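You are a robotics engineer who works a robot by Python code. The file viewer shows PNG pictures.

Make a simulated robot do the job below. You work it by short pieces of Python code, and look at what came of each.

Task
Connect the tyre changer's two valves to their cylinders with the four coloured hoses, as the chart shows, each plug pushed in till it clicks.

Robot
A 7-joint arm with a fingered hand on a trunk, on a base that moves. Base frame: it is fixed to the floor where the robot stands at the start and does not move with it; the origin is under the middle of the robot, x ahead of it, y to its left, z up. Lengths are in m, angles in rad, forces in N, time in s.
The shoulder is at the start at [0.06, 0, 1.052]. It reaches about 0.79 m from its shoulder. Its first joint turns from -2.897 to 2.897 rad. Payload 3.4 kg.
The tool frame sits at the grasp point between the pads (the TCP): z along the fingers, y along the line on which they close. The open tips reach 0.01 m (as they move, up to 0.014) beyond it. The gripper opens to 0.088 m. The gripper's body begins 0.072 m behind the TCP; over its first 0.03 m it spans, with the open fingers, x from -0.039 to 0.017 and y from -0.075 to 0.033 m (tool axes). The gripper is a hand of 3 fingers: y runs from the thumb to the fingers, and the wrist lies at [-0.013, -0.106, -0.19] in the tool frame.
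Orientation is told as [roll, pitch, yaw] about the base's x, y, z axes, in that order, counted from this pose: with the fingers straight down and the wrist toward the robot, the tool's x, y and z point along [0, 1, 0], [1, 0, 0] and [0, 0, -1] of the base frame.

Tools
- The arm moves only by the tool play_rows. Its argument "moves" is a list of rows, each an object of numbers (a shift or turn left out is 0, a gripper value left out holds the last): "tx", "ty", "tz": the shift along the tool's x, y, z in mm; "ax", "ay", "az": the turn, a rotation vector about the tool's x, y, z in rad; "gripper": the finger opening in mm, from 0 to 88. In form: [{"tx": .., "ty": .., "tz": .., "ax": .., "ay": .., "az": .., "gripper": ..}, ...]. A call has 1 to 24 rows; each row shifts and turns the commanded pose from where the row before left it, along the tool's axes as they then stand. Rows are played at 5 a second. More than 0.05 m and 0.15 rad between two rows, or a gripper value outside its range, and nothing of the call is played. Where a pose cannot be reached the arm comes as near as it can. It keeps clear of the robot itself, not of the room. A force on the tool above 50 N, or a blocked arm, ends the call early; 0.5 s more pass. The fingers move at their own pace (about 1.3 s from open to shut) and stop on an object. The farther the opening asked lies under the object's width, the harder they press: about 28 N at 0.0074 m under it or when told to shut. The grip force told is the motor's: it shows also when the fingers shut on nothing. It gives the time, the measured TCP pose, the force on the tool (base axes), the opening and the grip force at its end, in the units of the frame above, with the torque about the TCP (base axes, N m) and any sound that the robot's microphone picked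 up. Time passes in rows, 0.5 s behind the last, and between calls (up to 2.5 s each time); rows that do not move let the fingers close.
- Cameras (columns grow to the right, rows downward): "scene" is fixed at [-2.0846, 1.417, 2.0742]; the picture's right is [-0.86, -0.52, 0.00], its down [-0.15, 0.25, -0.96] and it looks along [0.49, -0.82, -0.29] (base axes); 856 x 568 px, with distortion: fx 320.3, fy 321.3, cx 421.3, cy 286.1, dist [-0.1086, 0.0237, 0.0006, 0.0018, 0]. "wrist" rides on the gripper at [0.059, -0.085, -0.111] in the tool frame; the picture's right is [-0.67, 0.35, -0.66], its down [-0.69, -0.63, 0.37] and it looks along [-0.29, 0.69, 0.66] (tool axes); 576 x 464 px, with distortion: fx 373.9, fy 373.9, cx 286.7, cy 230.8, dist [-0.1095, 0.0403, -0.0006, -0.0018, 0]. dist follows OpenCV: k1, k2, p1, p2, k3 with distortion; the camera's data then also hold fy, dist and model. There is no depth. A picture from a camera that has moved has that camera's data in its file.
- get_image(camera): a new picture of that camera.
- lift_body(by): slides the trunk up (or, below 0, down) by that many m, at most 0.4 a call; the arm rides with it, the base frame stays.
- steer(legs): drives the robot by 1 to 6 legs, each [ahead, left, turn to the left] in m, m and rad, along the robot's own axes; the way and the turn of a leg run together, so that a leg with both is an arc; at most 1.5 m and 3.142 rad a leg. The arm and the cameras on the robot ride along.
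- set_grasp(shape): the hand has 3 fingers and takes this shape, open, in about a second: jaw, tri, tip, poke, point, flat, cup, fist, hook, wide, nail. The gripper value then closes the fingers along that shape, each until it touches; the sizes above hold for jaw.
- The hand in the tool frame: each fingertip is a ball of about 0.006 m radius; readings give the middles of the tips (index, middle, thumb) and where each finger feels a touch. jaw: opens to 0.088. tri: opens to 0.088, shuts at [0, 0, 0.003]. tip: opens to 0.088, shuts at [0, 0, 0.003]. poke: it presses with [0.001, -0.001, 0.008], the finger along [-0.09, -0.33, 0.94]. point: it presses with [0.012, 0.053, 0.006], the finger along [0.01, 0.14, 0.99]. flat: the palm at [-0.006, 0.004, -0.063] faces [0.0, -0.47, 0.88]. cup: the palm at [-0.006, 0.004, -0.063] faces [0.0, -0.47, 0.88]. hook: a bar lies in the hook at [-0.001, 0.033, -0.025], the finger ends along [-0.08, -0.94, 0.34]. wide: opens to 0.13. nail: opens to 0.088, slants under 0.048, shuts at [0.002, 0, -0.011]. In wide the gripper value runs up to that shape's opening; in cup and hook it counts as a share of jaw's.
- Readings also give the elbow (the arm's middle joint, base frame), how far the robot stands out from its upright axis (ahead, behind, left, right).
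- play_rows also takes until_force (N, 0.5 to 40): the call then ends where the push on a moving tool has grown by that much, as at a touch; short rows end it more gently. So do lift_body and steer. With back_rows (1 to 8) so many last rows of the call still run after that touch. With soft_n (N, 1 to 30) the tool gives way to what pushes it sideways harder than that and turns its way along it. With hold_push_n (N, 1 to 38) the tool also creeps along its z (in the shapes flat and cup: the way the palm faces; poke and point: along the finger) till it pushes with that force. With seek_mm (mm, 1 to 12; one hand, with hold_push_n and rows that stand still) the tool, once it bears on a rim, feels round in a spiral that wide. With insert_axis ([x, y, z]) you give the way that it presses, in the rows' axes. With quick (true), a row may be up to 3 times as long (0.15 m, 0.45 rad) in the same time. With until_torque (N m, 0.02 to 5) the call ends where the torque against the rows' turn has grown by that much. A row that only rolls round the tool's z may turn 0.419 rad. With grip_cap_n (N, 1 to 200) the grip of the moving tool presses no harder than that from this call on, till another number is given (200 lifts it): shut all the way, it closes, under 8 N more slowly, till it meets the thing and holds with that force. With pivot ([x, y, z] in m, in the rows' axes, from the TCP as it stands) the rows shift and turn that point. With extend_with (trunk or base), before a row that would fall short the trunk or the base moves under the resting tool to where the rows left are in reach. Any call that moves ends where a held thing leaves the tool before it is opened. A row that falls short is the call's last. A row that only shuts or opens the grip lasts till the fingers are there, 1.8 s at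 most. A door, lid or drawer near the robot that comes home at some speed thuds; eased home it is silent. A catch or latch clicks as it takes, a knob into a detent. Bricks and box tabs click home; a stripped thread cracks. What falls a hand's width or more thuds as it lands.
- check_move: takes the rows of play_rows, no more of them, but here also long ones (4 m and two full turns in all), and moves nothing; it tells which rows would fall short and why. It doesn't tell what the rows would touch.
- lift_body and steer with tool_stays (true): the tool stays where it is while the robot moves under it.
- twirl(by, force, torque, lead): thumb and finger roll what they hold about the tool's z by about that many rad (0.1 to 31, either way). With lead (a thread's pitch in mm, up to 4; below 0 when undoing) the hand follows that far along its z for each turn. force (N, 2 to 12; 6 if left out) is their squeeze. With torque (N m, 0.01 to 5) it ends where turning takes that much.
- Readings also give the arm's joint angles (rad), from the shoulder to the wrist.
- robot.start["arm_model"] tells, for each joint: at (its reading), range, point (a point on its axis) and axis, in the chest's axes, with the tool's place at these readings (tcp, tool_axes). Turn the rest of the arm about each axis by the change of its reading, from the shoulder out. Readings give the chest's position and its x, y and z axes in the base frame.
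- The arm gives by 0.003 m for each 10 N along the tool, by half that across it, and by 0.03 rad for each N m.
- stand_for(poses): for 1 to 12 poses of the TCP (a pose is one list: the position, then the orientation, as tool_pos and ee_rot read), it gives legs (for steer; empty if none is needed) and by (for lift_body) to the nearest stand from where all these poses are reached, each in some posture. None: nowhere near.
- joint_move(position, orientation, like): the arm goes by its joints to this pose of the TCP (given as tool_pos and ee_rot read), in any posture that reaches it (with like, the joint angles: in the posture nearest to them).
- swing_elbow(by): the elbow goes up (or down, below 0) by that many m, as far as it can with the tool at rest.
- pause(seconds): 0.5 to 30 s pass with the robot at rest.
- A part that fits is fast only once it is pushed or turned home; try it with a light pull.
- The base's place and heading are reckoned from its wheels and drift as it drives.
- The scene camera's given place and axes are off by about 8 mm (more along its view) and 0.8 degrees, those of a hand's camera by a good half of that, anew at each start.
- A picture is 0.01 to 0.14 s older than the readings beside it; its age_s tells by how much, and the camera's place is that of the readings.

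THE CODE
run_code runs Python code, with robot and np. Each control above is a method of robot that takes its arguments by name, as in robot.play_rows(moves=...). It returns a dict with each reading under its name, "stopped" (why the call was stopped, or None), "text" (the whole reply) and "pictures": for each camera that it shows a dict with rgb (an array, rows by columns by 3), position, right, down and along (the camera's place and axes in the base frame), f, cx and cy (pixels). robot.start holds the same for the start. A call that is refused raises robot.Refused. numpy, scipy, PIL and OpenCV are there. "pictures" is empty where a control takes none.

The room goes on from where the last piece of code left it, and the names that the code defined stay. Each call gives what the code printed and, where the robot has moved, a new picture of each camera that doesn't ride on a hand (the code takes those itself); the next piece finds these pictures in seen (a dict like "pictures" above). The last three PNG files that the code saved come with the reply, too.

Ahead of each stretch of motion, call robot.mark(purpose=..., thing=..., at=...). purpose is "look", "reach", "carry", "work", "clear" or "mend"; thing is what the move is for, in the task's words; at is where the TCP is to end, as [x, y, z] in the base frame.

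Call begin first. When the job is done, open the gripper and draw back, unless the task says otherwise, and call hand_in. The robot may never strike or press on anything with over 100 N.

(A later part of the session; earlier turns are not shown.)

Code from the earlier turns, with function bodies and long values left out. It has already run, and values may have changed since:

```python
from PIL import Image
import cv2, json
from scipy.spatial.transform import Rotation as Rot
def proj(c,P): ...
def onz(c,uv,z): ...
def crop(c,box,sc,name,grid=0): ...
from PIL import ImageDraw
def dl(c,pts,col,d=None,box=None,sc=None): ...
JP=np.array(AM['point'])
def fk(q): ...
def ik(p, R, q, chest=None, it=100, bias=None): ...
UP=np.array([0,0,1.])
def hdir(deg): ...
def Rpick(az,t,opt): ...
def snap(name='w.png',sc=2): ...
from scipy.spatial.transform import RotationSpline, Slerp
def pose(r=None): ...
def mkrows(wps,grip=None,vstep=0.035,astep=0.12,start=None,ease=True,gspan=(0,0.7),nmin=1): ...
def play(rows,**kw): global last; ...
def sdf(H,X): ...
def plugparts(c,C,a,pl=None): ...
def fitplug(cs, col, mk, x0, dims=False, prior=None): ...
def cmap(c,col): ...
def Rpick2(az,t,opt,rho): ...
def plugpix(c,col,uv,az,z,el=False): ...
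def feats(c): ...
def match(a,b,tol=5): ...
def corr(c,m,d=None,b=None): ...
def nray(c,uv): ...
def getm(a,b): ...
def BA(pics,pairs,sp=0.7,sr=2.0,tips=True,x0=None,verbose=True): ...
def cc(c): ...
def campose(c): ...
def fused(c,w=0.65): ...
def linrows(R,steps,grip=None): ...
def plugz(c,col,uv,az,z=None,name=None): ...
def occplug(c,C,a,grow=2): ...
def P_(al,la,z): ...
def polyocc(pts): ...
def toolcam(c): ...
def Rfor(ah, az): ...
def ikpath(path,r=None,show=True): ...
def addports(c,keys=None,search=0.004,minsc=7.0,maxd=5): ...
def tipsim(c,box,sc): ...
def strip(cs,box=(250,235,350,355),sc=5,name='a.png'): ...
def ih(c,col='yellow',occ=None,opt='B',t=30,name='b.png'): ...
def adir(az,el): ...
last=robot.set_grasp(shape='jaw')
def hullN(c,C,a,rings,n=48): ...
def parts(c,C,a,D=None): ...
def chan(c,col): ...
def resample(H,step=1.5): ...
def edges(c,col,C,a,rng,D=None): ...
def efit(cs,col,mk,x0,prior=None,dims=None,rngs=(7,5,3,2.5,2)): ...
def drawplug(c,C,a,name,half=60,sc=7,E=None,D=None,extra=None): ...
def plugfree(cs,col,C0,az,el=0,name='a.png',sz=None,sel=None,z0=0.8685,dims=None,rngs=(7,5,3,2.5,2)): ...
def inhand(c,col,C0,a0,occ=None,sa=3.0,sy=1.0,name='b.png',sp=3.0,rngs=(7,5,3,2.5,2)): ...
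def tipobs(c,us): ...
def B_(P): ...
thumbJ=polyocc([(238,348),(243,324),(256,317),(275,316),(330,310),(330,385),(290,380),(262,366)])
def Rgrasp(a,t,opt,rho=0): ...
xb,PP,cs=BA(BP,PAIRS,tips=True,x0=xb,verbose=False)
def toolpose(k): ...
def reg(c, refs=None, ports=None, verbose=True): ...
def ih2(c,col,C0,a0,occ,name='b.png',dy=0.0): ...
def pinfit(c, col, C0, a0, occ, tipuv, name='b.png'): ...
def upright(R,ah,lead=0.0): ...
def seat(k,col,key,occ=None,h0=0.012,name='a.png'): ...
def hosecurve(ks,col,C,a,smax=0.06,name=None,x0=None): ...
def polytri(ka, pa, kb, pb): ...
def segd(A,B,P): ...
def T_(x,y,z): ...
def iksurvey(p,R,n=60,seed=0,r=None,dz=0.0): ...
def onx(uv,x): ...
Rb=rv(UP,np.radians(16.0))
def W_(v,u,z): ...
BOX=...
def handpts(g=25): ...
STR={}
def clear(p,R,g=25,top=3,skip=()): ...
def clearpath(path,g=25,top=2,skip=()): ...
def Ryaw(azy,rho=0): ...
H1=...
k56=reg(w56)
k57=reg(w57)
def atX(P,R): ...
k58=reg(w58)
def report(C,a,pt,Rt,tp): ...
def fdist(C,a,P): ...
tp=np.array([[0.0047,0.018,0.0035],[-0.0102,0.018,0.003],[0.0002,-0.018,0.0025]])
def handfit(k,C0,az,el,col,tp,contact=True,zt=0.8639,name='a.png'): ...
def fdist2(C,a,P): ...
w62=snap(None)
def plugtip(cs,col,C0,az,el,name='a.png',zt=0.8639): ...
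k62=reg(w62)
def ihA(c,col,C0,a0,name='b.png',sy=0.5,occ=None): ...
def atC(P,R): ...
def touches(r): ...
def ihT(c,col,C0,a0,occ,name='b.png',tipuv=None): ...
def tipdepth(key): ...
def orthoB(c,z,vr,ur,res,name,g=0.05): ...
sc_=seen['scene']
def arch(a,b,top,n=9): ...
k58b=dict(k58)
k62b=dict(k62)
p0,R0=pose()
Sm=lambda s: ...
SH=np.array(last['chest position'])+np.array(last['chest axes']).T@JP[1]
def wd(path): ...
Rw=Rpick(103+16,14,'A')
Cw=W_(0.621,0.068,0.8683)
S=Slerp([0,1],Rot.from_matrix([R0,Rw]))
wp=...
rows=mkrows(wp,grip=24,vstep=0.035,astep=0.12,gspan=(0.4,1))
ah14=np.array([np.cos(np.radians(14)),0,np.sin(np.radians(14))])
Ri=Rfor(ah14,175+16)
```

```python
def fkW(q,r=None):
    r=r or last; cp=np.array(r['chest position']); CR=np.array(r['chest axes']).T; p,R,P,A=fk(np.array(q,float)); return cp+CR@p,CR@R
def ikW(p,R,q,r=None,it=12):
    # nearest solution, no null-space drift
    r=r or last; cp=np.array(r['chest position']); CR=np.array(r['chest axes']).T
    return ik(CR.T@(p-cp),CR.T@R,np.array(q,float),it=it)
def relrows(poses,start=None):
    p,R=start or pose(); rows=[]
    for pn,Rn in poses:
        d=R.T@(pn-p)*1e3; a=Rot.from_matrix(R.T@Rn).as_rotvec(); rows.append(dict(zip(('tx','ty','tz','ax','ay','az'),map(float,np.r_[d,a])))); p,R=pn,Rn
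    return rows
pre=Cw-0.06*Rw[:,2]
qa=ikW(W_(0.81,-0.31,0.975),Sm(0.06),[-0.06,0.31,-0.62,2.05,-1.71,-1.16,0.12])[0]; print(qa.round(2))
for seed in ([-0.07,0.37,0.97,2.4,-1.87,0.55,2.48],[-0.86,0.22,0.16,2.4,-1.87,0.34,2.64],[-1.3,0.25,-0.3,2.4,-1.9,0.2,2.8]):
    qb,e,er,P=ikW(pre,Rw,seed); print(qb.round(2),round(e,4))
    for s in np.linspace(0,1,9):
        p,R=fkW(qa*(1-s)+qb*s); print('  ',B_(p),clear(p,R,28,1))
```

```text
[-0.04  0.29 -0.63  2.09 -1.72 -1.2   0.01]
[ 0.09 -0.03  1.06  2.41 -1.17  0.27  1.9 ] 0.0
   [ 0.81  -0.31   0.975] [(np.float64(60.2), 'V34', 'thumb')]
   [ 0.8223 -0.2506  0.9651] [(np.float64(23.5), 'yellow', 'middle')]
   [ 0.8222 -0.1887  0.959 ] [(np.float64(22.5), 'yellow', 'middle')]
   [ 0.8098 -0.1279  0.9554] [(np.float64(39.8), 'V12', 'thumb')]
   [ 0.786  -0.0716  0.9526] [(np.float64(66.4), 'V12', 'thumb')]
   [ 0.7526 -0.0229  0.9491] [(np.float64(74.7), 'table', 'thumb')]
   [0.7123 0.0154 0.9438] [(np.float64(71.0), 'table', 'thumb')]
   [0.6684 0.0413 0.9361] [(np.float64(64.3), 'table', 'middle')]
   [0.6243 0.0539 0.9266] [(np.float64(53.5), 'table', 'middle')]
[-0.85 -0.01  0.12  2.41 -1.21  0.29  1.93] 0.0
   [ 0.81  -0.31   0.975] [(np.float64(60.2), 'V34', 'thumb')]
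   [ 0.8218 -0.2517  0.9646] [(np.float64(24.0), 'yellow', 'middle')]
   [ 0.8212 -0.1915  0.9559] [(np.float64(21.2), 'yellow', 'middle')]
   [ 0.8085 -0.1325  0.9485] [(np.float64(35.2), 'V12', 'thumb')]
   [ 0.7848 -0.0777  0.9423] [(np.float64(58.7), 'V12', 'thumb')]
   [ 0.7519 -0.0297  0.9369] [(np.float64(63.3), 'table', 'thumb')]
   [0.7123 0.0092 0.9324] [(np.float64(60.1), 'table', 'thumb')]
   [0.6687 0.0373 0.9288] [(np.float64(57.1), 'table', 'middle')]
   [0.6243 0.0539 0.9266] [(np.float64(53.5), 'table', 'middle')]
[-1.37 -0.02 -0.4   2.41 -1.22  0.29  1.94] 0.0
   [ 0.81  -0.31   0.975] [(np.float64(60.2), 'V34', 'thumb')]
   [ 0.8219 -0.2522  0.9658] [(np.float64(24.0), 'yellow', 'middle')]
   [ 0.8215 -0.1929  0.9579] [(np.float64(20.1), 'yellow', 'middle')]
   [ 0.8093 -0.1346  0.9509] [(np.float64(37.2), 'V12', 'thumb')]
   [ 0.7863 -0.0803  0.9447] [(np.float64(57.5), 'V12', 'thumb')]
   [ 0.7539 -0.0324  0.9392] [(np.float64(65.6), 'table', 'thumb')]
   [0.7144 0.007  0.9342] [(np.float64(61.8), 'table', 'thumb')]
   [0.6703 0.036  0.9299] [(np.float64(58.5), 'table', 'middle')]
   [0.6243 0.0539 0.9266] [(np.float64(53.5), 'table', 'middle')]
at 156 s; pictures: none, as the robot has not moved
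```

```python
qa=ikW(W_(0.775,-0.295,0.985),Sm(0.12),qa)[0]; qb=ikW(pre,Rw,[-0.3,0.0,0.67,2.41,-1.2,0.28,1.92])[0]; print(qa.round(2),qb.round(2))
wp=[(p0+W_(-0.03,0,0.012),R0),(W_(0.835,-0.318,0.972),Sm(0.03))]+[fkW(qa*(1-s)+qb*s) for s in np.linspace(0.05,0.875,7)]+[(pre,Rw)]
rows=mkrows(wp,grip=24,vstep=0.035,astep=0.12,gspan=(0.4,1)); path1=mkrows.path; clearpath(path1[::2],30,1); print(len(rows),robot.check_move(moves=rows[:24])['text'])
def RA(az,t): return Rpick(az+16,t,'A')
carry=[(Cw,Rw),(W_(0.63,0.06,0.91),RA(104,8)),(W_(0.69,0.015,0.98),RA(112,-10)),(W_(0.75,-0.10,1.02),RA(130,-28)),(W_(0.77,-0.24,1.01),RA(155,-42)),(W_(0.80,-0.36,0.98),RA(172,-62)),(PP['p4']+[0,0,0.036],RA(175,-76)),(PP['p4']+[0,0,0.013],RA(175,-76))]
seq=path1[1::2]+[path1[-1]]+carry; print(len(seq)); print(robot.check_move(moves=relrows(seq))['text']); wd(carry); clearpath(carry,10,2)
```

```text
[-0.1   0.1  -0.66  2.25 -1.8  -1.09  0.12] [-0.3  -0.02  0.67  2.41 -1.19  0.28  1.92]
[ 0.9448 -0.3212  0.9426] [(np.float64(5.8), 'yCplug', 'middle')]
[ 0.8872 -0.3223  0.9605] [(np.float64(33.5), 'cylCD', 'thumb')]
[ 0.8254 -0.3143  0.9737] [(np.float64(58.4), 'V34', 'thumb')]
[ 0.7817 -0.2711  0.9804] [(np.float64(68.7), 'yellow', 'middle')]
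[ 0.7919 -0.207   0.9683] [(np.float64(39.8), 'yellow', 'middle')]
[ 0.7857 -0.1437  0.959 ] [(np.float64(54.8), 'V12', 'middle')]
[ 0.7658 -0.0829  0.9509] [(np.float64(71.5), 'V12', 'middle')]
[ 0.7329 -0.0279  0.9432] [(np.float64(69.6), 'table', 'thumb')]
[0.6882 0.018  0.9355] [(np.float64(63.6), 'table', 'thumb')]
[0.6377 0.0483 0.9283] [(np.float64(55.7), 'table', 'middle')]
20 every row is in reach
fingertips at the last pose, as now bent (base frame): [[0.593, 0.233, 0.926], [0.597, 0.221, 0.923], [0.578, 0.221, 0.926]]
19
would fall short: row 18, 19 (row 18: joint 2, 7 at its end (1 is at the shoulder); short by 0.008 m and 0.035 rad; another posture of the arm reaches the last pose; with extend_with the robot looks for a place from which the rows are in reach)
fingertips at the last pose, as now bent (base frame): [[0.933, -0.136, 0.917], [0.936, -0.138, 0.93], [0.936, -0.155, 0.92]]
wrist-shoulder [0.276, 0.29, 0.333, 0.306, 0.261, 0.312, 0.376, 0.38]
[0.621  0.068  0.8683] [(np.float64(-4.7), 'table', 'middle'), (np.float64(49.5), 'cloth', 'index')]
[0.63 0.06 0.91] [(np.float64(38.0), 'table', 'middle'), (np.float64(65.3), 'cloth', 'index')]
[0.69  0.015 0.98 ] [(np.float64(108.8), 'table', 'index'), (np.float64(138.7), 'cloth', 'index')]
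[ 0.75 -0.1   1.02] [(np.float64(125.6), 'V12', 'index'), (np.float64(130.3), 'yellow', 'middle')]
[ 0.77 -0.24  1.01] [(np.float64(68.9), 'yellow', 'middle'), (np.float64(104.0), 'V12', 'index')]
[ 0.8  -0.36  0.98] [(np.float64(65.5), 'V34', 'index'), (np.float64(87.3), 'sp34', 'index')]
[ 0.8553 -0.3997  0.9408] [(np.float64(22.0), 'table', 'cam'), (np.float64(25.0), 'V34', 'index')]
[ 0.8553 -0.3997  0.9178] [(np.float64(-1.0), 'table', 'cam'), (np.float64(2.0), 'V34', 'index')]
at 156 s; pictures: scene
```

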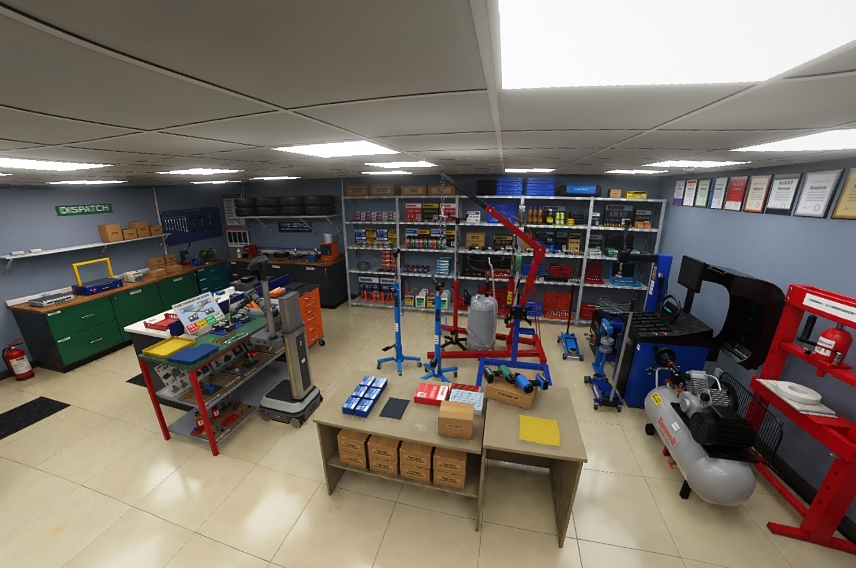

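```python
robot.mark(purpose='clear',thing='yellow hose plug',at=wp[1][0].tolist())
rows0=[dict(gripper=30.0)]
r_=[dict(x) for x in rows]
for x in r_[:8]: x.pop('gripper',None)
play(rows0+r_[:4],until_force=8) if False else None
last=robot.play_rows(moves=rows0+r_[:4]); print(last['stopped'],last['contact_force'])
robot.mark(purpose='reach',thing='white hose plug',at=Cw.tolist())
if not last['stopped']: play(r_[4:])
w73=snap(); print([l for l in last['text'].split('\n') if 'stands' in l])
```

```text
None [0.6, -0.1, 0.3]
stopped None
time_s 162.9
tool_pos [0.5842, 0.224, 0.9291]
ee_rot [0.246, -0.01, 0.506]
contact_force [0.1, -0.2, 0.9]
moment [0.0, 0.0, 0.01]
finger_gap 0.0231
grasp_force 0.0
fingertips [[0.0057, 0.0177, 0.0039], [-0.0096, 0.0179, 0.0032], [-0.0003, -0.018, 0.0034]]
joint angles [-0.923, -0.024, 0.052, 2.421, -1.225, 0.293, 1.95]
elbow [0.4429, -0.1031, 1.312]
   joints allow a turn about the tool's z of: [3.142, -0.175]
   robot x, y, heading: [0.3829, -0.1507, 0.276]
   chest position: [0.3778, -0.1464, 1.0521]
['stands out: [0.353, 0.273, 0.319, 0.277]']
at 163 s; pictures: scene, w.png
```

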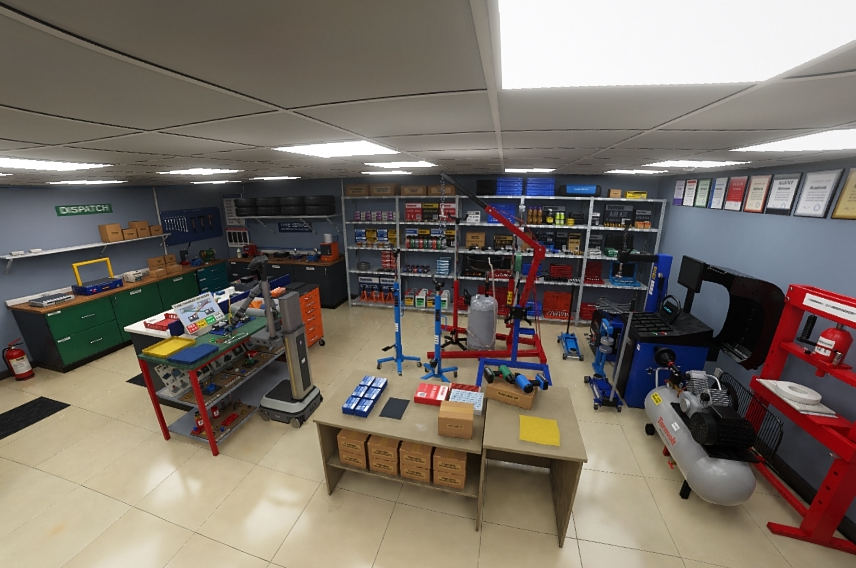

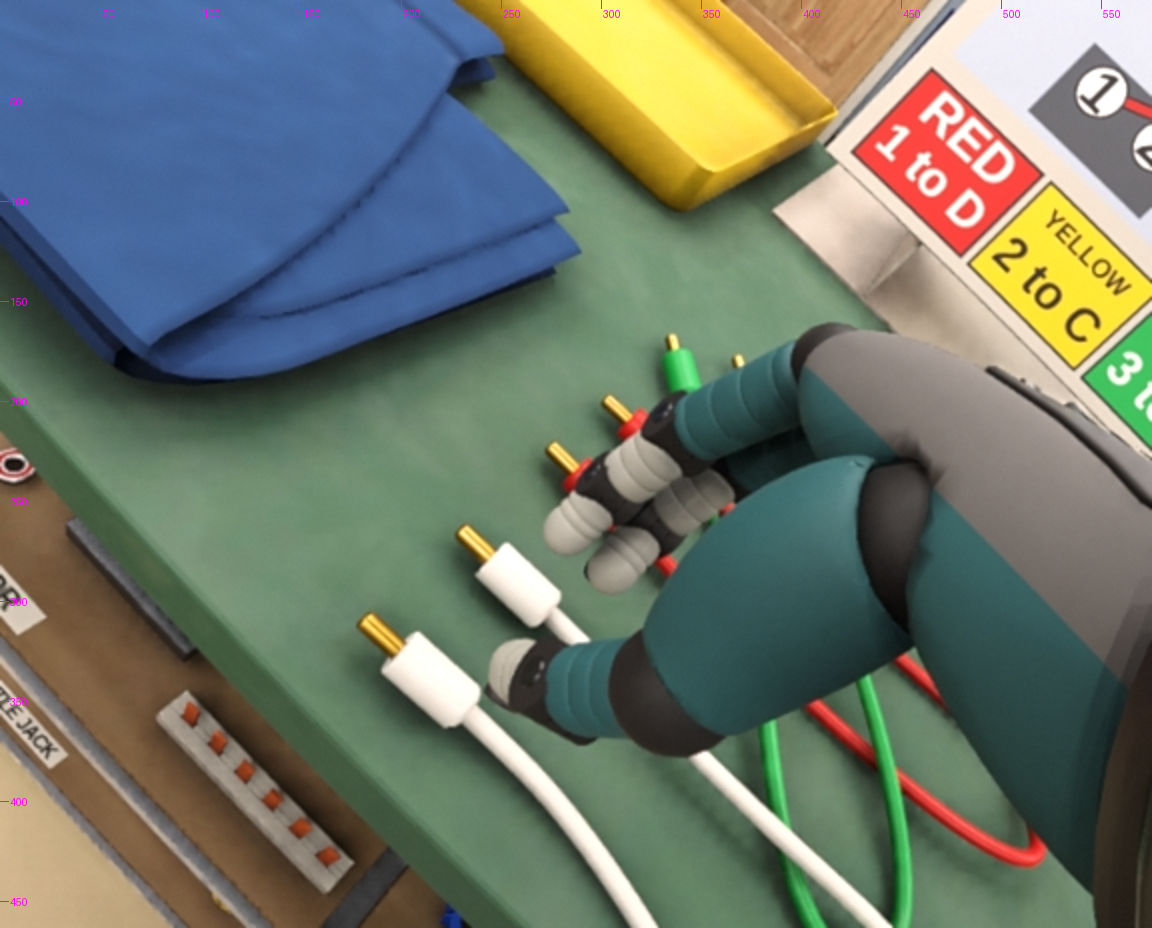

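```python
k73=reg(w73); k73['occ']=thumbJ; pt,Rt=toolpose(k73)
print('cam left of axis',(k73['position']-[0.3829,-0.1507,0])@hdir(np.degrees(0.276)+90), 'cam along',B_(k73['along']))
H,r,nm=handpts(23); d=(pt+H@Rt.T-[0.3829,-0.1507,0])@hdir(np.degrees(0.276)+90)+r
for n in set(nm): print(n,round(max(x for x,m in zip(d,nm) if m==n),4))
Cw,azw,elw=plugfree([k73],'white',onz(k73,(216,340),0.8683),119,0,sz=5e-4,sel=2,z0=0.8683,name='b.png'); print(B_(Cw))
Cf,azf,elf=plugfree([k73],'white',Cw,azw,0,name='a.png'); print(B_(Cf))
Cw2,azw2,elw2=plugfree([k73],'white',onz(k73,(259,293),0.8683),112,0,sz=5e-4,sel=2,z0=0.8683,name=None); print(B_(Cw2))
for uv in [(5,196),(100,300),(200,398),(255,452)]: print('edge',B_(onz(k73,uv,0.8615)))
```

```text
reg [-0.3 -0.4  0.9 -2.3  3.8 -1.3] [52, 9, 20, 13] 0 tool [0.5853 0.2235 0.9298] read [0.5842 0.224  0.9291]
cam left of axis 0.31680578308355917 cam along [ 0.7109  0.0396 -0.7021]
indexP 0.3233
cam 0.3376
middleP 0.3063
thumb 0.3078
index 0.3233
palm 0.3049
middle 0.3063
wrist 0.2843
thenar 0.3008
plug [0.5811 0.2288 0.8685] az 109.7 el 0.9 err 0.334 []
[0.6217 0.0598 0.8685]
plug [0.579  0.2277 0.8733] az 115.4 el 11.8 err 0.219 []
[0.6193 0.0593 0.8733]
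plug [0.621  0.2409 0.8685] az 107.0 el -0.5 err 0.282 []
[0.6634 0.0604 0.8685]
edge [0.5949 0.1904 0.8615]
edge [0.595  0.115  0.8615]
edge [0.5969 0.0448 0.8615]
edge [0.5969 0.0061 0.8615]
at 163 s; pictures: b.png, a.png
```

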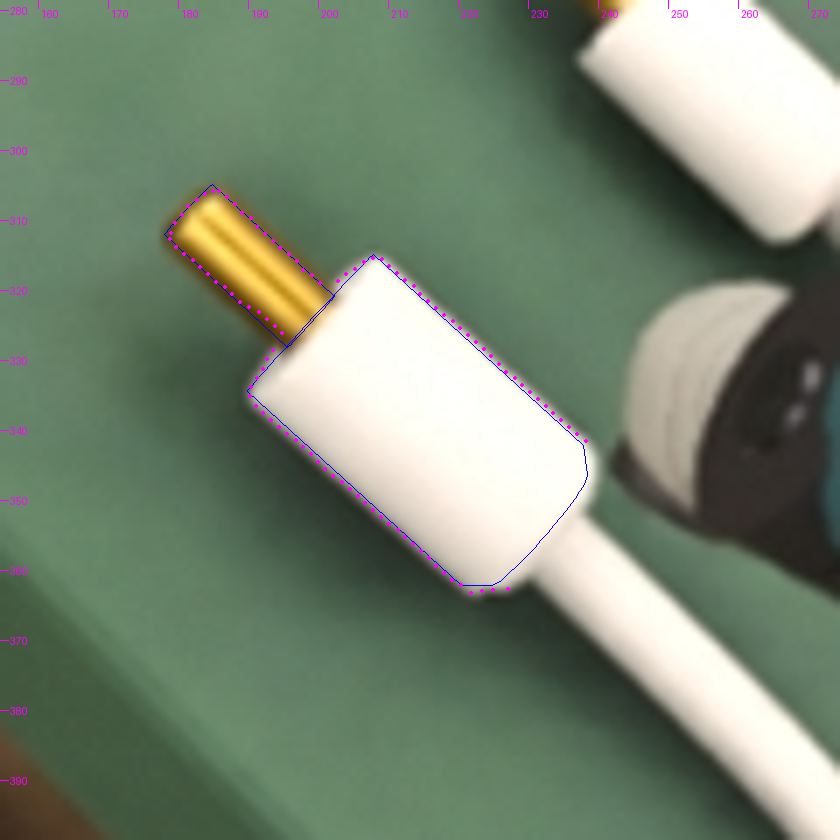

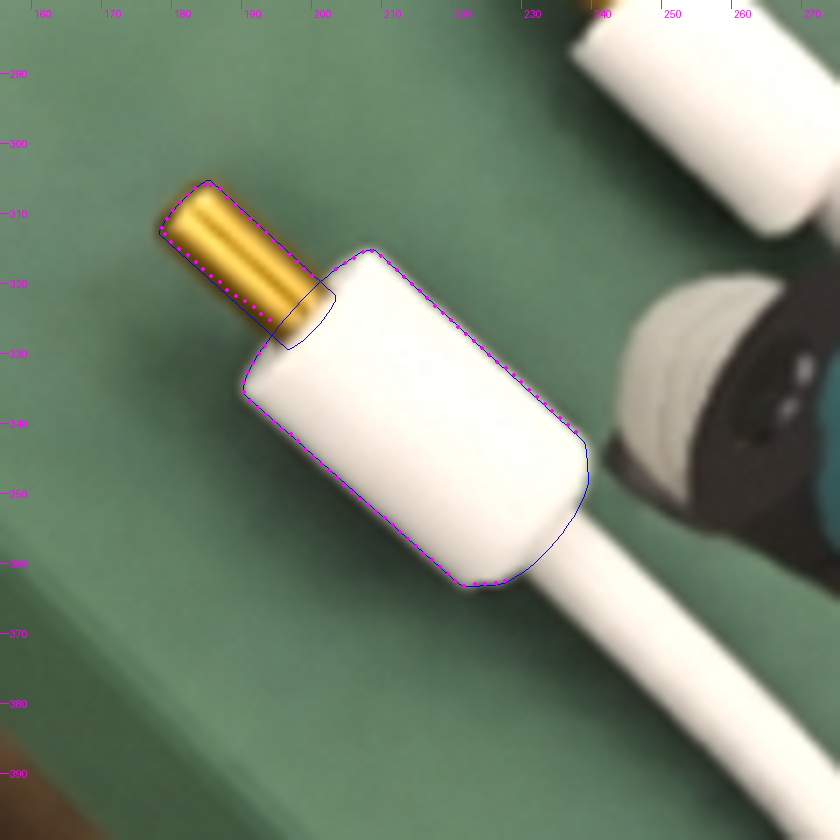

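```python
TH=np.array([0.0002,0,0.0028])
def flatpose(C,az,te=14,rho=5,along=0.0011,opt='A'):
    a=hdir(az); R=Rgrasp(a,te,opt,rho); p=C+along*a-R@TH
    low=min((R@t)[2] for t in tp); p[2]=0.8675-low; return p,R
pg,Rg=flatpose(Cw,azw); report(Cw,hdir(azw),pg,Rg,tp); print(pg,clear(pg,Rg,23,3))
STR['w2']=(np.array([Cw2+0.011*hdir(azw2),Cw2-0.011*hdir(azw2)]),0.007); print(clear(pg,Rg,23,3))
rows=mkrows([(pg+[0,0,0.007],Rg)],start=(pt,Rt),vstep=0.015,astep=0.08); print(robot.check_move(moves=rows)['text'])
```

```text
tool C [-0.9 -0.   2.8] a [ 0.97  -0.     0.242] t_eff 14.0
   index along 5.6 dist 18.0 deep -0.7
   middle along -8.9 dist 18.2 deep 2.4
   thumb along 1.0 dist 18.0 deep -0.6
[0.58079027 0.22897136 0.87143711] [(np.float64(-0.1), 'table', 'thumb'), (np.float64(62.8), 'cloth', 'index'), (np.float64(176.3), 'plate', 'middle')]
[(np.float64(-0.1), 'table', 'thumb'), (np.float64(4.2), 'w2', 'middle'), (np.float64(62.8), 'cloth', 'index')]
every row is in reach
fingertips at the last pose, as now bent (base frame): [[0.596, 0.242, 0.876], [0.601, 0.229, 0.873], [0.564, 0.225, 0.872]]
at 163 s; pictures: scene
```

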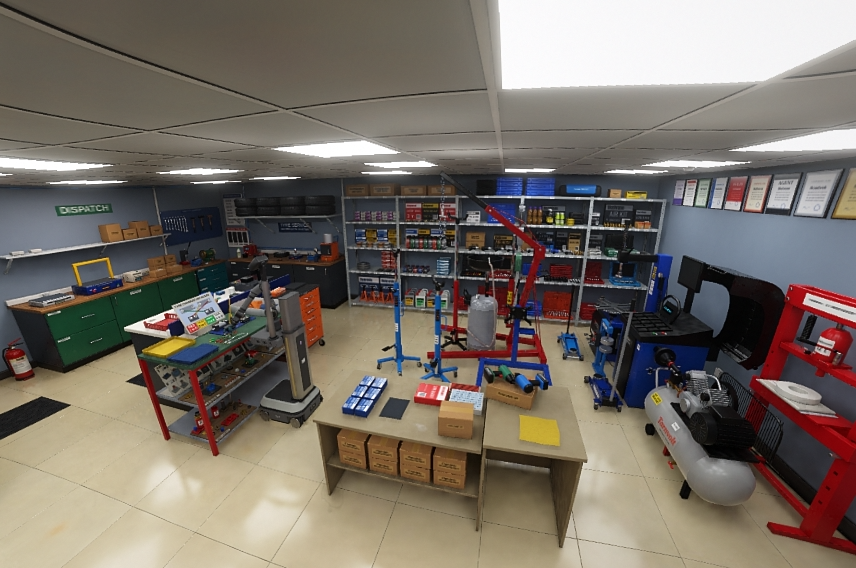

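```python
play(rows,until_force=4)
w74=snap(None); k74=reg(w74); k74['occ']=thumbJ; pt,Rt=toolpose(k74)
C1,az1,el1=plugfree([k74],'white',Cw,azw,0,sz=3e-4,sel=1,z0=0.8685,name='b.png'); report(C1,adir(az1,el1),pt,Rt,tp)
C2,az2,el2=plugfree([k73,k74],'white',Cw,azw,0,name='a.png',dims=['R','L']); report(C2,adir(az2,el2),pt,Rt,tp)
```

```text
stopped None
time_s 166.3
tool_pos [0.5807, 0.2281, 0.8778]
ee_rot [0.245, -0.087, 0.346]
contact_force [0.5, -0.2, 1.1]
moment [-0.04, 0.0, -0.01]
finger_gap 0.0231
grasp_force 0.1
fingertips [[0.0057, 0.0177, 0.0039], [-0.0096, 0.0179, 0.0032], [-0.0003, -0.018, 0.0034]]
joint angles [-0.99, 0.195, 0.112, 2.426, -1.747, 0.518, 2.705]
elbow [0.4597, -0.0516, 1.302]
   joints allow a turn about the tool's z of: [3.142, -0.349]
   robot x, y, heading: [0.3829, -0.1507, 0.276]
   chest position: [0.3777, -0.1463, 1.0521]
reg [-0.   0.8  0.1 -0.5  1.5 -1. ] [177, 56, 40, 36] 0 tool [0.5815 0.2287 0.8783] read [0.5807 0.2281 0.8778]
plug [0.5806 0.2281 0.8685] az 108.4 el 0.3 err 0.321 []
 tool C [-2.5 -1.9  9.3] a [0.971 0.026 0.239] t_eff 13.8
   index along 6.1 dist 21.0 deep -7.3
   middle along -8.5 dist 20.6 deep -4.3
   thumb along 0.6 dist 17.7 deep -7.2
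plug [0.5828 0.2283 0.8656] az 112.4 el 6.1 err 0.263 [ 7.14 23.63]
 tool C [-3.8 -0.  12.2] a [ 0.991 -0.034  0.133] t_eff 7.6
   index along 6.7 dist 20.7 deep -9.7
   middle along -8.2 dist 19.6 deep -8.2
   thumb along 3.3 dist 20.6 deep -10.1
at 166 s; pictures: scene, b.png, a.png
```

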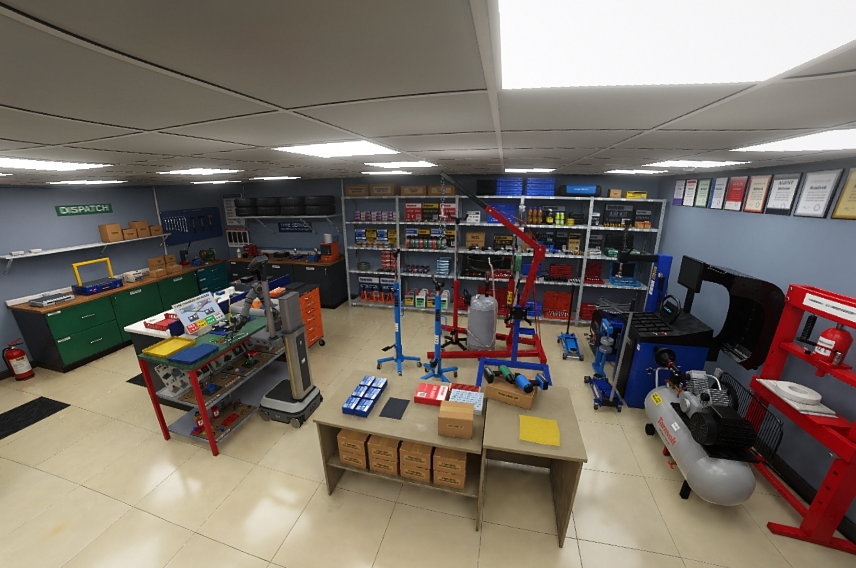

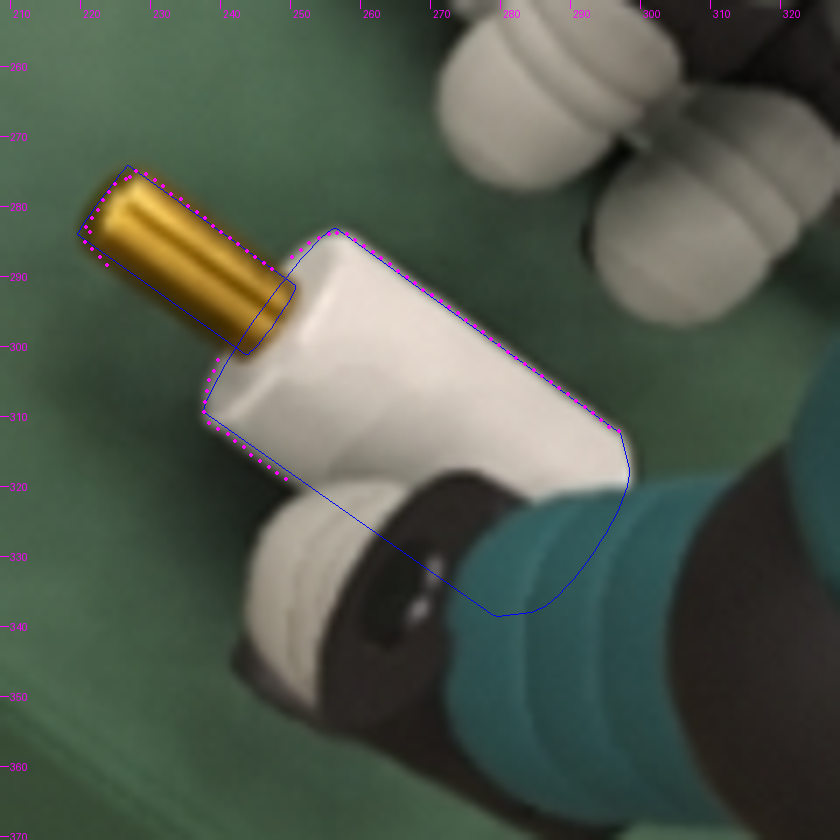

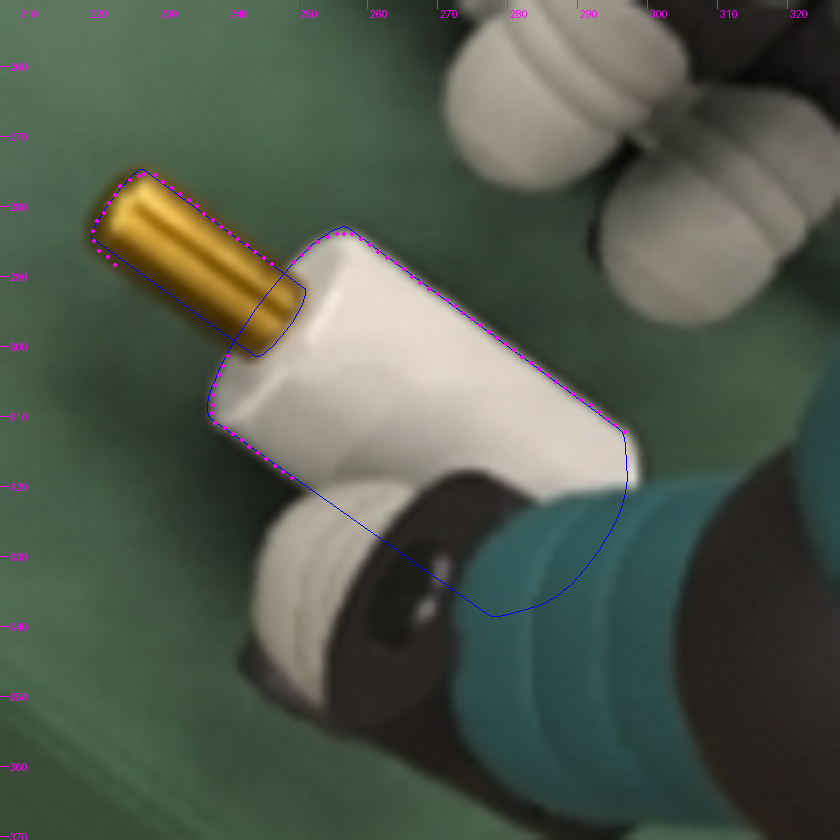

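```python
pg,Rg=flatpose(C1,109.0); d=pg-pt; print((d*1e3).round(1))
play(linrows(Rt,[[d[0],d[1],-0.004],[0,0,-0.002],[0,0,-0.001],[0,0,-0.001],[0,0,-0.0007]])+[{},{},{}],until_force=2)
w75=snap(None); k75=reg(w75); k75['occ']=thumbJ; pt,Rt=toolpose(k75)
C1,az1,el1=plugfree([k75],'white',C1,az1,0,sz=3e-4,sel=1,z0=0.8685,name='b.png'); report(C1,adir(az1,el1),pt,Rt,tp)
```

```text
[-1.2 -0.4 -6.8]
stopped stopped in row 4: the force on the tool changed by as much as was asked; the commanded pose now lies on the row's line, as far along as the tool got
time_s 167.5
tool_pos [0.5787, 0.2293, 0.8715]
ee_rot [0.245, -0.085, 0.346]
contact_force [0.1, 0.1, 2.7]
moment [0.0, 0.04, -0.02]
finger_gap 0.0243
grasp_force 0.1
fingertips [[0.0057, 0.0177, 0.0039], [-0.0096, 0.0179, 0.0032], [0.0005, -0.0193, 0.0011]]
joint angles [-0.991, 0.216, 0.115, 2.424, -1.777, 0.525, 2.742]
elbow [0.4592, -0.0429, 1.2993]
   touch: [-, -, [-0.0045, -0.0198, 0.0092]]
   joints allow a turn about the tool's z of: [3.142, -0.349]
   robot x, y, heading: [0.3829, -0.1507, 0.276]
   chest position: [0.3776, -0.1464, 1.0521]
   stopped in row 4: the force on the tool changed by as much as was asked; the commanded pose now lies on the row's line, as far along as the tool got
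reg [-0.2 -0.9 -0.3 -1.6  1.2 -1.2] [355, 187, 52, 43] 0 tool [0.5799 0.2291 0.8719] read [0.5787 0.2293 0.8715]
plug [0.5797 0.2281 0.8686] az 108.7 el 0.4 err 0.356 []
 tool C [-1.6 -0.9  3. ] a [0.971 0.021 0.236] t_eff 13.7
   index along 6.6 dist 18.8 deep -1.0
   middle along -8.0 dist 19.2 deep 2.1
   thumb along 1.3 dist 17.2 deep -0.9
at 168 s; pictures: scene, b.png
```

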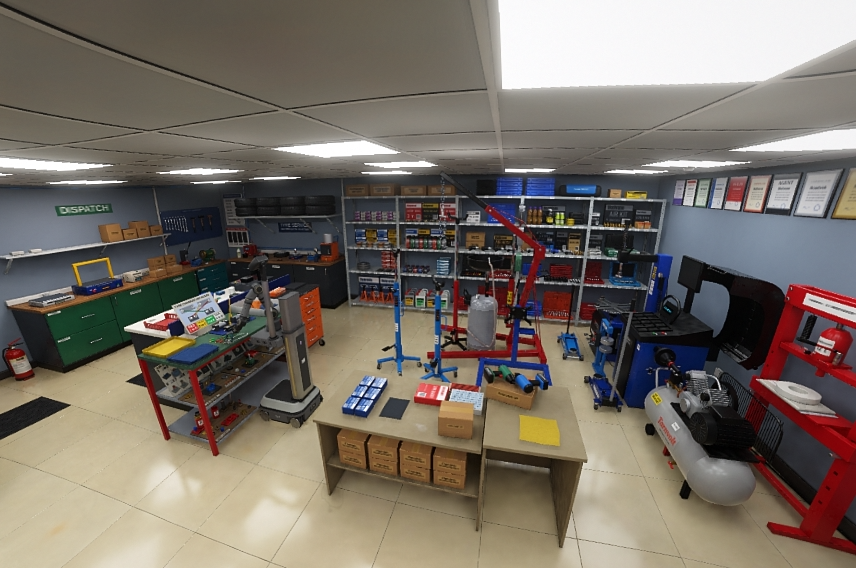

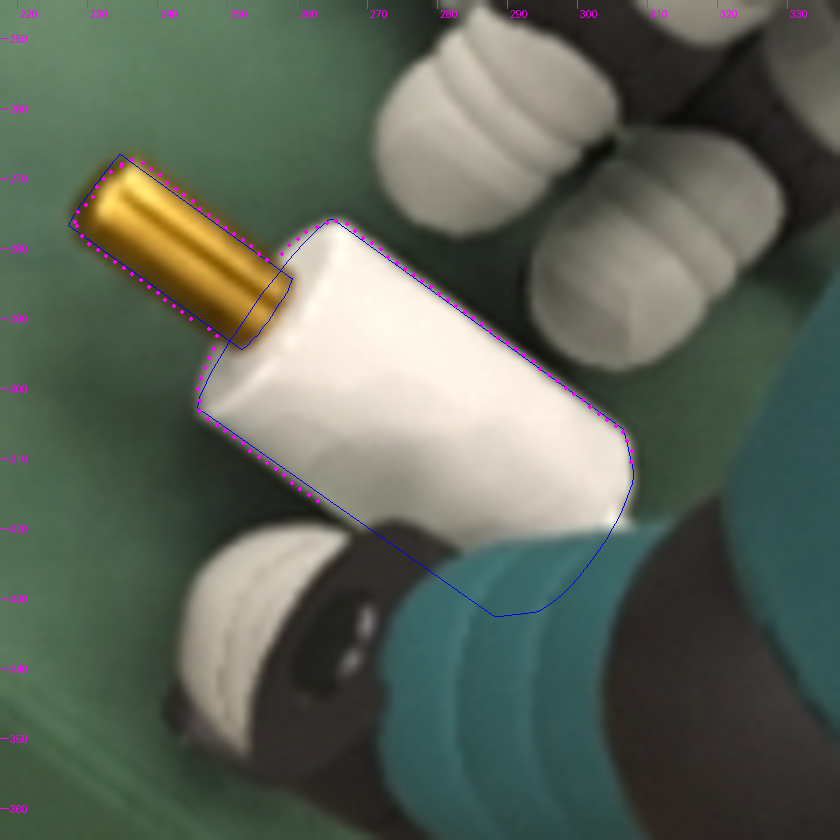

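```python
play([dict(gripper=0.0),dict()],grip_cap_n=22)
w76=snap(None); strip([w75,w76],(215,230,345,360),5)
```

```text
stopped None
time_s 168.9
tool_pos [0.5787, 0.2292, 0.8714]
ee_rot [0.245, -0.085, 0.346]
contact_force [0.0, 0.2, 0.1]
moment [-0.02, 0.01, 0.01]
finger_gap 0.0079
grasp_force 22.1
fingertips [[0.0051, 0.0078, 0.0035], [-0.008, 0.0107, 0.0024], [0.0, -0.0107, 0.0021]]
joint angles [-0.991, 0.216, 0.115, 2.426, -1.778, 0.527, 2.744]
elbow [0.4625, -0.0428, 1.2991]
   mean force: [-0.14, -0.06, 1.11]
   touch: [[0.0047, 0.0056, 0.0037], [-0.009, 0.006, 0.0028], [-0.0002, -0.0078, 0.0018]]
   joints allow a turn about the tool's z of: [3.142, -0.349]
   robot x, y, heading: [0.3829, -0.1507, 0.276]
   chest position: [0.3777, -0.1463, 1.0521]
at 169 s; pictures: scene, a.png
```

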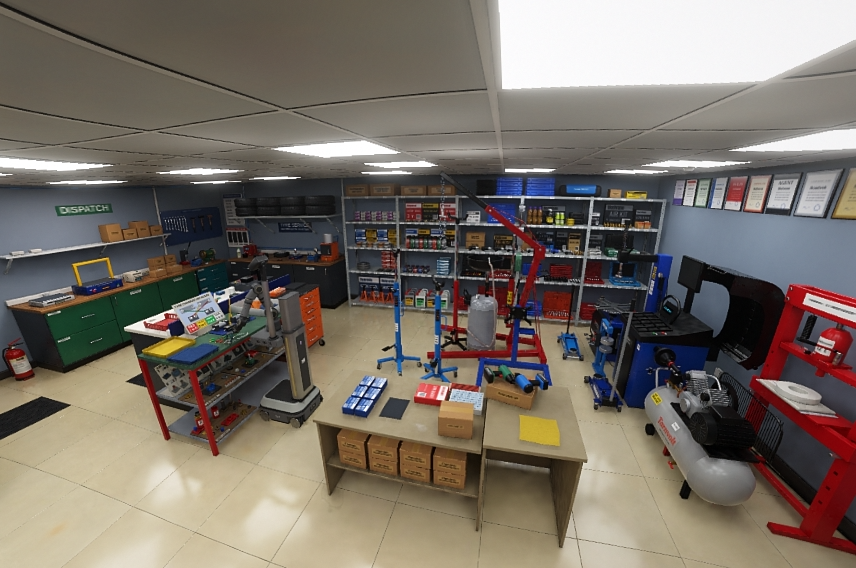

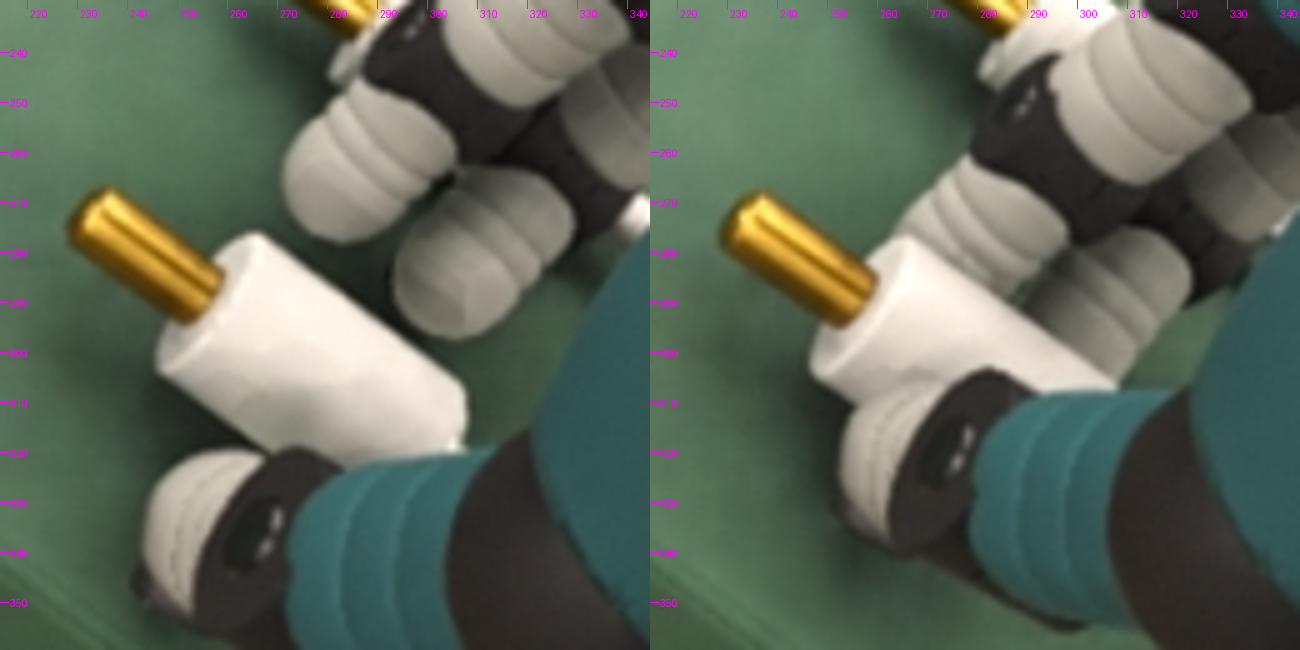

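```python
class Rod:
    def __init__(s,L=0.48,N=24,Lg=0.14,mp=0.10,gj=0.7,side=1,rest=1.0,mu=0.5,rb=0.028):
        s.N=N; s.ds=L/N; s.w=0.3; s.EI=s.w*Lg**3; s.mu=mu
        sj=np.arange(N+1)*s.ds; half=np.pi*rb/2*1.03
        ang=np.clip((sj[:,None]+np.array([-.5,.5])*s.ds-L/2),-half,half); k=(ang[:,1]-ang[:,0])/rb*side*rest
        s.Q0=Rot.from_rotvec(np.c_[0*k,0*k,k]); s.Q=s.Q0
        kk=np.tile(np.array([gj,1,1])*s.EI/s.ds,(N+1,1)); kk[0]*=2; kk[-1]*=2; s.K=kk.ravel()
        s.seg=np.r_[np.repeat(np.arange(N),2),N,N,N]; s.off=np.r_[np.tile([.5*s.ds,s.ds],N),0.003,0.021,0.034]
        s.rad=np.r_[np.full(2*N,0.003),0.007,0.007,0.0025]; s.W=np.r_[np.full(2*N,s.w*s.ds/2),np.array([.4,.4,.2])*mp*s.w]
        s.anc=None; s.x=None; s.strands=[]; s.boxes=None
    def kin(s):
        Q=s.Q.as_matrix(); R=np.empty((s.N+1,3,3)); P=np.empty((s.N+1,3)); r=s.R0; p=s.p0
        for i in range(s.N+1): r=r@Q[i]; R[i]=r; P[i]=p; p=p+r[:,0]*s.ds
        s.R,s.P=R,P; return P[s.seg]+R[s.seg][:,:,0]*s.off[:,None]
    def contact(s,x):
        Bq=x@Rb; best=np.full(len(x),1.0); nb=np.zeros_like(x)
        for k,b in BOX.items():
            if k=='chart':
                n=np.array([-np.sin(CHA),0,np.cos(CHA)]); d=(Bq-[1.024,0,0.917])@n; d=np.where((Bq[:,1]>-0.309)&(Bq[:,1]<0.1)&(Bq[:,2]>0.9),d,1); n=np.tile(n,(len(x),1))
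            else:
                b=np.array(b); lo=b[:,0]-Bq; hi=Bq-b[:,1]; lo[:,2]=-1; q=np.maximum(lo,hi); sg=np.where(hi>lo,1.,-1.); o=np.maximum(q,0); dn=np.linalg.norm(o,axis=1)
                ins=np.eye(3)[q.argmax(1)]; n=np.where(dn[:,None]>0,o/np.maximum(dn,1e-9)[:,None],ins)*sg; d=dn+np.minimum(q.max(1),0)
            m=d<best; best[m]=d[m]; nb[m]=n[m]
        nb=nb@Rb.T
        for Qs,r in s.strands:
            D=x[:,None]-Qs[None]; dd=np.linalg.norm(D,axis=2); j=dd.argmin(1); i=np.arange(len(x)); d=dd[i,j]-r; m=d<best; best[m]=d[m]; nb[m]=(D[i,j]/dd[i,j][:,None])[m]
        return best-s.rad,nb
    def step(s,lam=0.15,pin=None):
        x=s.kin(); xp=x if s.x is None else s.x
        if s.anc is None: s.anc=x.copy(); s.Nf=np.zeros(len(x))
        d,n=s.contact(xp); d=d+((x-xp)*n).sum(1); d0=d-((x-xp)*n).sum(1)
        M=(np.arange(s.N+1)[None]<=s.seg[:,None]); arm=x[:,None]-s.P[None]
        J=np.cross(s.R.transpose(0,2,1)[None],arm[:,:,None,:])*M[:,:,None,None]; J=J.reshape(len(x),-1,3).transpose(0,2,1)
        th=(s.Q0.inv()*s.Q).as_rotvec().ravel(); kc=100.; act=d0<1e-4; y=xp.copy()
        for it in range(4):
            t=(y-s.anc); t-=n*(t*n).sum(1)[:,None]; kt=np.where(act,np.minimum(30.,s.mu*s.Nf/np.maximum(np.linalg.norm(t,axis=1),1e-6)),0)
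            nn=n[:,:,None]*n[:,None,:]; T=np.eye(3)-nn; Kp=lam*np.eye(3)+(kc*act)[:,None,None]*nn+kt[:,None,None]*T
            f=-s.W[:,None]*UP-lam*(x-xp)-(kc*act*d)[:,None]*n-kt[:,None]*np.einsum('pij,pj->pi',T,x-s.anc)
            if pin is not None:
                for j,P in pin: Kp[j]+=200*np.eye(3); f[j]+=200*(P-x[j])
            Jf=J.reshape(-1,J.shape[2]); A=np.diag(s.K)+Jf.T@(Kp@J).reshape(Jf.shape); dl_=np.linalg.solve(A,Jf.T@f.ravel()-s.K*th)
            y=x+J@dl_; dn=d+((y-x)*n).sum(1); s.Nf=np.where(act,np.maximum(-kc*dn,0),0.3*np.maximum(-kc*dn,0)); act=dn<0
        sc=min(1,0.3/np.abs(dl_).max()); s.Q=s.Q*Rot.from_rotvec(sc*dl_.reshape(-1,3)); xn=s.kin()
        t=xn-s.anc; t-=n*(t*n).sum(1)[:,None]; lim=s.mu*s.Nf/30.; tn=np.maximum(np.linalg.norm(t,axis=1),1e-9); s.anc=xn-t*(np.minimum(tn,lim)/tn)[:,None]
        mv=np.abs(xn-xp).max(); s.x=xn; s.M=s.R[0]@(s.K[:3]*th[:3]); return mv
    def clamp(s,C,a,up):
        t=-np.array(a); z=up-t*(up@t); z/=np.linalg.norm(z); s.R0=np.c_[t,np.cross(z,t),z]; s.p0=np.array(C)+0.0117*t
    def settle(s,n=80,**k):
        for i in range(n):
            if s.step(**k)<3e-5 and i>3: break
    def end(s): return s.P[-1]+0.0117*s.R[-1][:,0],s.R[-1][:,0]
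CHA=np.radians(50)
print(onz(k56,(540,175),0.917))
# observed yellow hose in picture 56 (pixels)
obs56=np.array([(292,92),(310,73),(335,56),(365,44),(400,38),(435,43),(462,62),(473,90),(466,120),(445,146),(415,164),(370,172),(320,173),(275,175),(240,183),(210,193)],float)
obs53=np.array([(165,278),(195,245),(225,205),(255,160),(285,112),(315,62),(345,10)],float)
def pdist(P,poly):
    a=poly[:-1]; b=poly[1:]; t=np.clip(((P[:,None]-a)*(b-a)).sum(2)/np.maximum(((b-a)**2).sum(1),1e-12),0,1); return np.linalg.norm(P[:,None]-(a+t[...,None]*(b-a)),axis=2).min(1)
def simY(Lg,rest,phi,side,L=0.48,mp=0.1):
    r=Rod(L=L,Lg=Lg,rest=rest,side=side,mp=mp,mu=0.0); r.clamp(PP['p2']+[0,0,0.0125],-UP,hdir(phi+16)); tip=W_(0.7725,-0.2236,0.8639)
    r.Q=r.Q0*Rot.from_rotvec(np.tile([0,0.05,0],(r.N+1,1))*(np.arange(r.N+1)<8)[:,None]); x0=r.kin()[-1]
    sv=dict(BOX); 
    for k in list(BOX):
        if k not in('table','chart'): BOX.pop(k)
    try:
        for t in np.linspace(0,1,25): r.step(pin=[(-1,x0*(1-t)+tip*t)])
        r.settle(60,pin=[(-1,tip)])
    finally: BOX.update(sv)
    return r
import time; t0=time.time()
for rest in (1.0,0.5):
  for side in (1,-1):
    for Lg in (0.10,0.13,0.17):
        r=simY(Lg,rest,180,side); C,a=r.end(); print(rest,side,Lg,'px err',pdist(obs56,proj(k56,r.x)).mean().round(1),'el',np.degrees(np.arcsin(a[2])).round(0),'top',B_(r.x[r.x[:,2].argmax()]))
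print(time.time()-t0)
```

```text
[-8.99036106 -0.76577759  0.917     ]
1.0 1 0.1 px err 90.6 el -7.0 top [ 0.8972 -0.1588  0.9695]
1.0 1 0.13 px err 93.6 el -12.0 top [ 0.8798 -0.1354  0.9882]
1.0 1 0.17 px err 89.7 el -45.0 top [ 0.7983 -0.0735  1.0781]
1.0 -1 0.1 px err 40.9 el -7.0 top [ 0.8866 -0.2251  0.9673]
1.0 -1 0.13 px err 31.3 el -14.0 top [ 0.9183 -0.262   0.9902]
1.0 -1 0.17 px err 29.4 el -52.0 top [ 0.8523 -0.3255  1.0939]
0.5 1 0.1 px err 88.7 el -7.0 top [ 0.8982 -0.1655  0.9771]
0.5 1 0.13 px err 91.4 el -5.0 top [ 0.8977 -0.1263  0.995 ]
0.5 1 0.17 px err 91.3 el -16.0 top [ 0.851  -0.0788  1.0364]
0.5 -1 0.1 px err 40.2 el -6.0 top [ 0.906  -0.2247  0.9748]
0.5 -1 0.13 px err 37.7 el -6.0 top [ 0.9165 -0.2575  0.9977]
0.5 -1 0.17 px err 49.8 el -20.0 top [ 0.8936 -0.3301  1.0487]
4.200393438339233
at 169 s; pictures: none, as the robot has not moved
```

```python
res=[]
for rest in (1.0,0.6,0.25):
  for phi in (180,-150,-120,-90):
    for Lg in (0.125,0.14,0.155,0.175):
        r=simY(Lg,rest,phi,-1); C,a=r.end(); e=pdist(obs56,proj(k56,r.x)).mean(); e2=pdist(H1,r.x).mean()*1e3
        res.append((e,e2,rest,phi,Lg,np.degrees(np.arcsin(a[2])),B_(r.x[r.x[:,2].argmax()]),r))
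res.sort(key=lambda o:o[0])
for o in res[:10]: print(round(o[0],1),round(o[1],1),o[2:5],round(o[5]),o[6])
im=crop(k56,(0,0,576,464),2,None,50); d=ImageDraw.Draw(im)
for o,cl in zip(res[:3],('red','cyan','magenta')): dl(k56,o[-1].x,cl,d,(0,0,576,464),2)
im.save('a.png')
```

```text
8.0 14.6 (1.0, -90, 0.155) -19 [ 0.9253 -0.2374  1.003 ]
13.1 9.5 (0.25, -120, 0.155) -4 [ 0.9438 -0.2294  1.0116]
13.9 14.1 (0.6, -120, 0.14) -6 [ 0.9339 -0.2253  0.9983]
17.6 20.1 (1.0, -120, 0.125) -11 [ 0.9182 -0.2316  0.9852]
18.1 14.1 (0.6, -120, 0.155) -10 [ 0.9347 -0.2519  1.0118]
19.7 19.3 (1.0, -120, 0.14) -16 [ 0.921  -0.2527  0.9969]
22.1 15.3 (0.25, -150, 0.125) -4 [ 0.9334 -0.2308  0.9961]
22.5 22.2 (1.0, -90, 0.175) -40 [ 0.8856 -0.3291  1.0594]
23.2 19.0 (0.6, -150, 0.125) -6 [ 0.9161 -0.2312  0.989 ]
23.3 10.6 (0.25, -120, 0.14) -4 [ 0.9344 -0.2065  1.0028]
at 169 s; pictures: a.png
```

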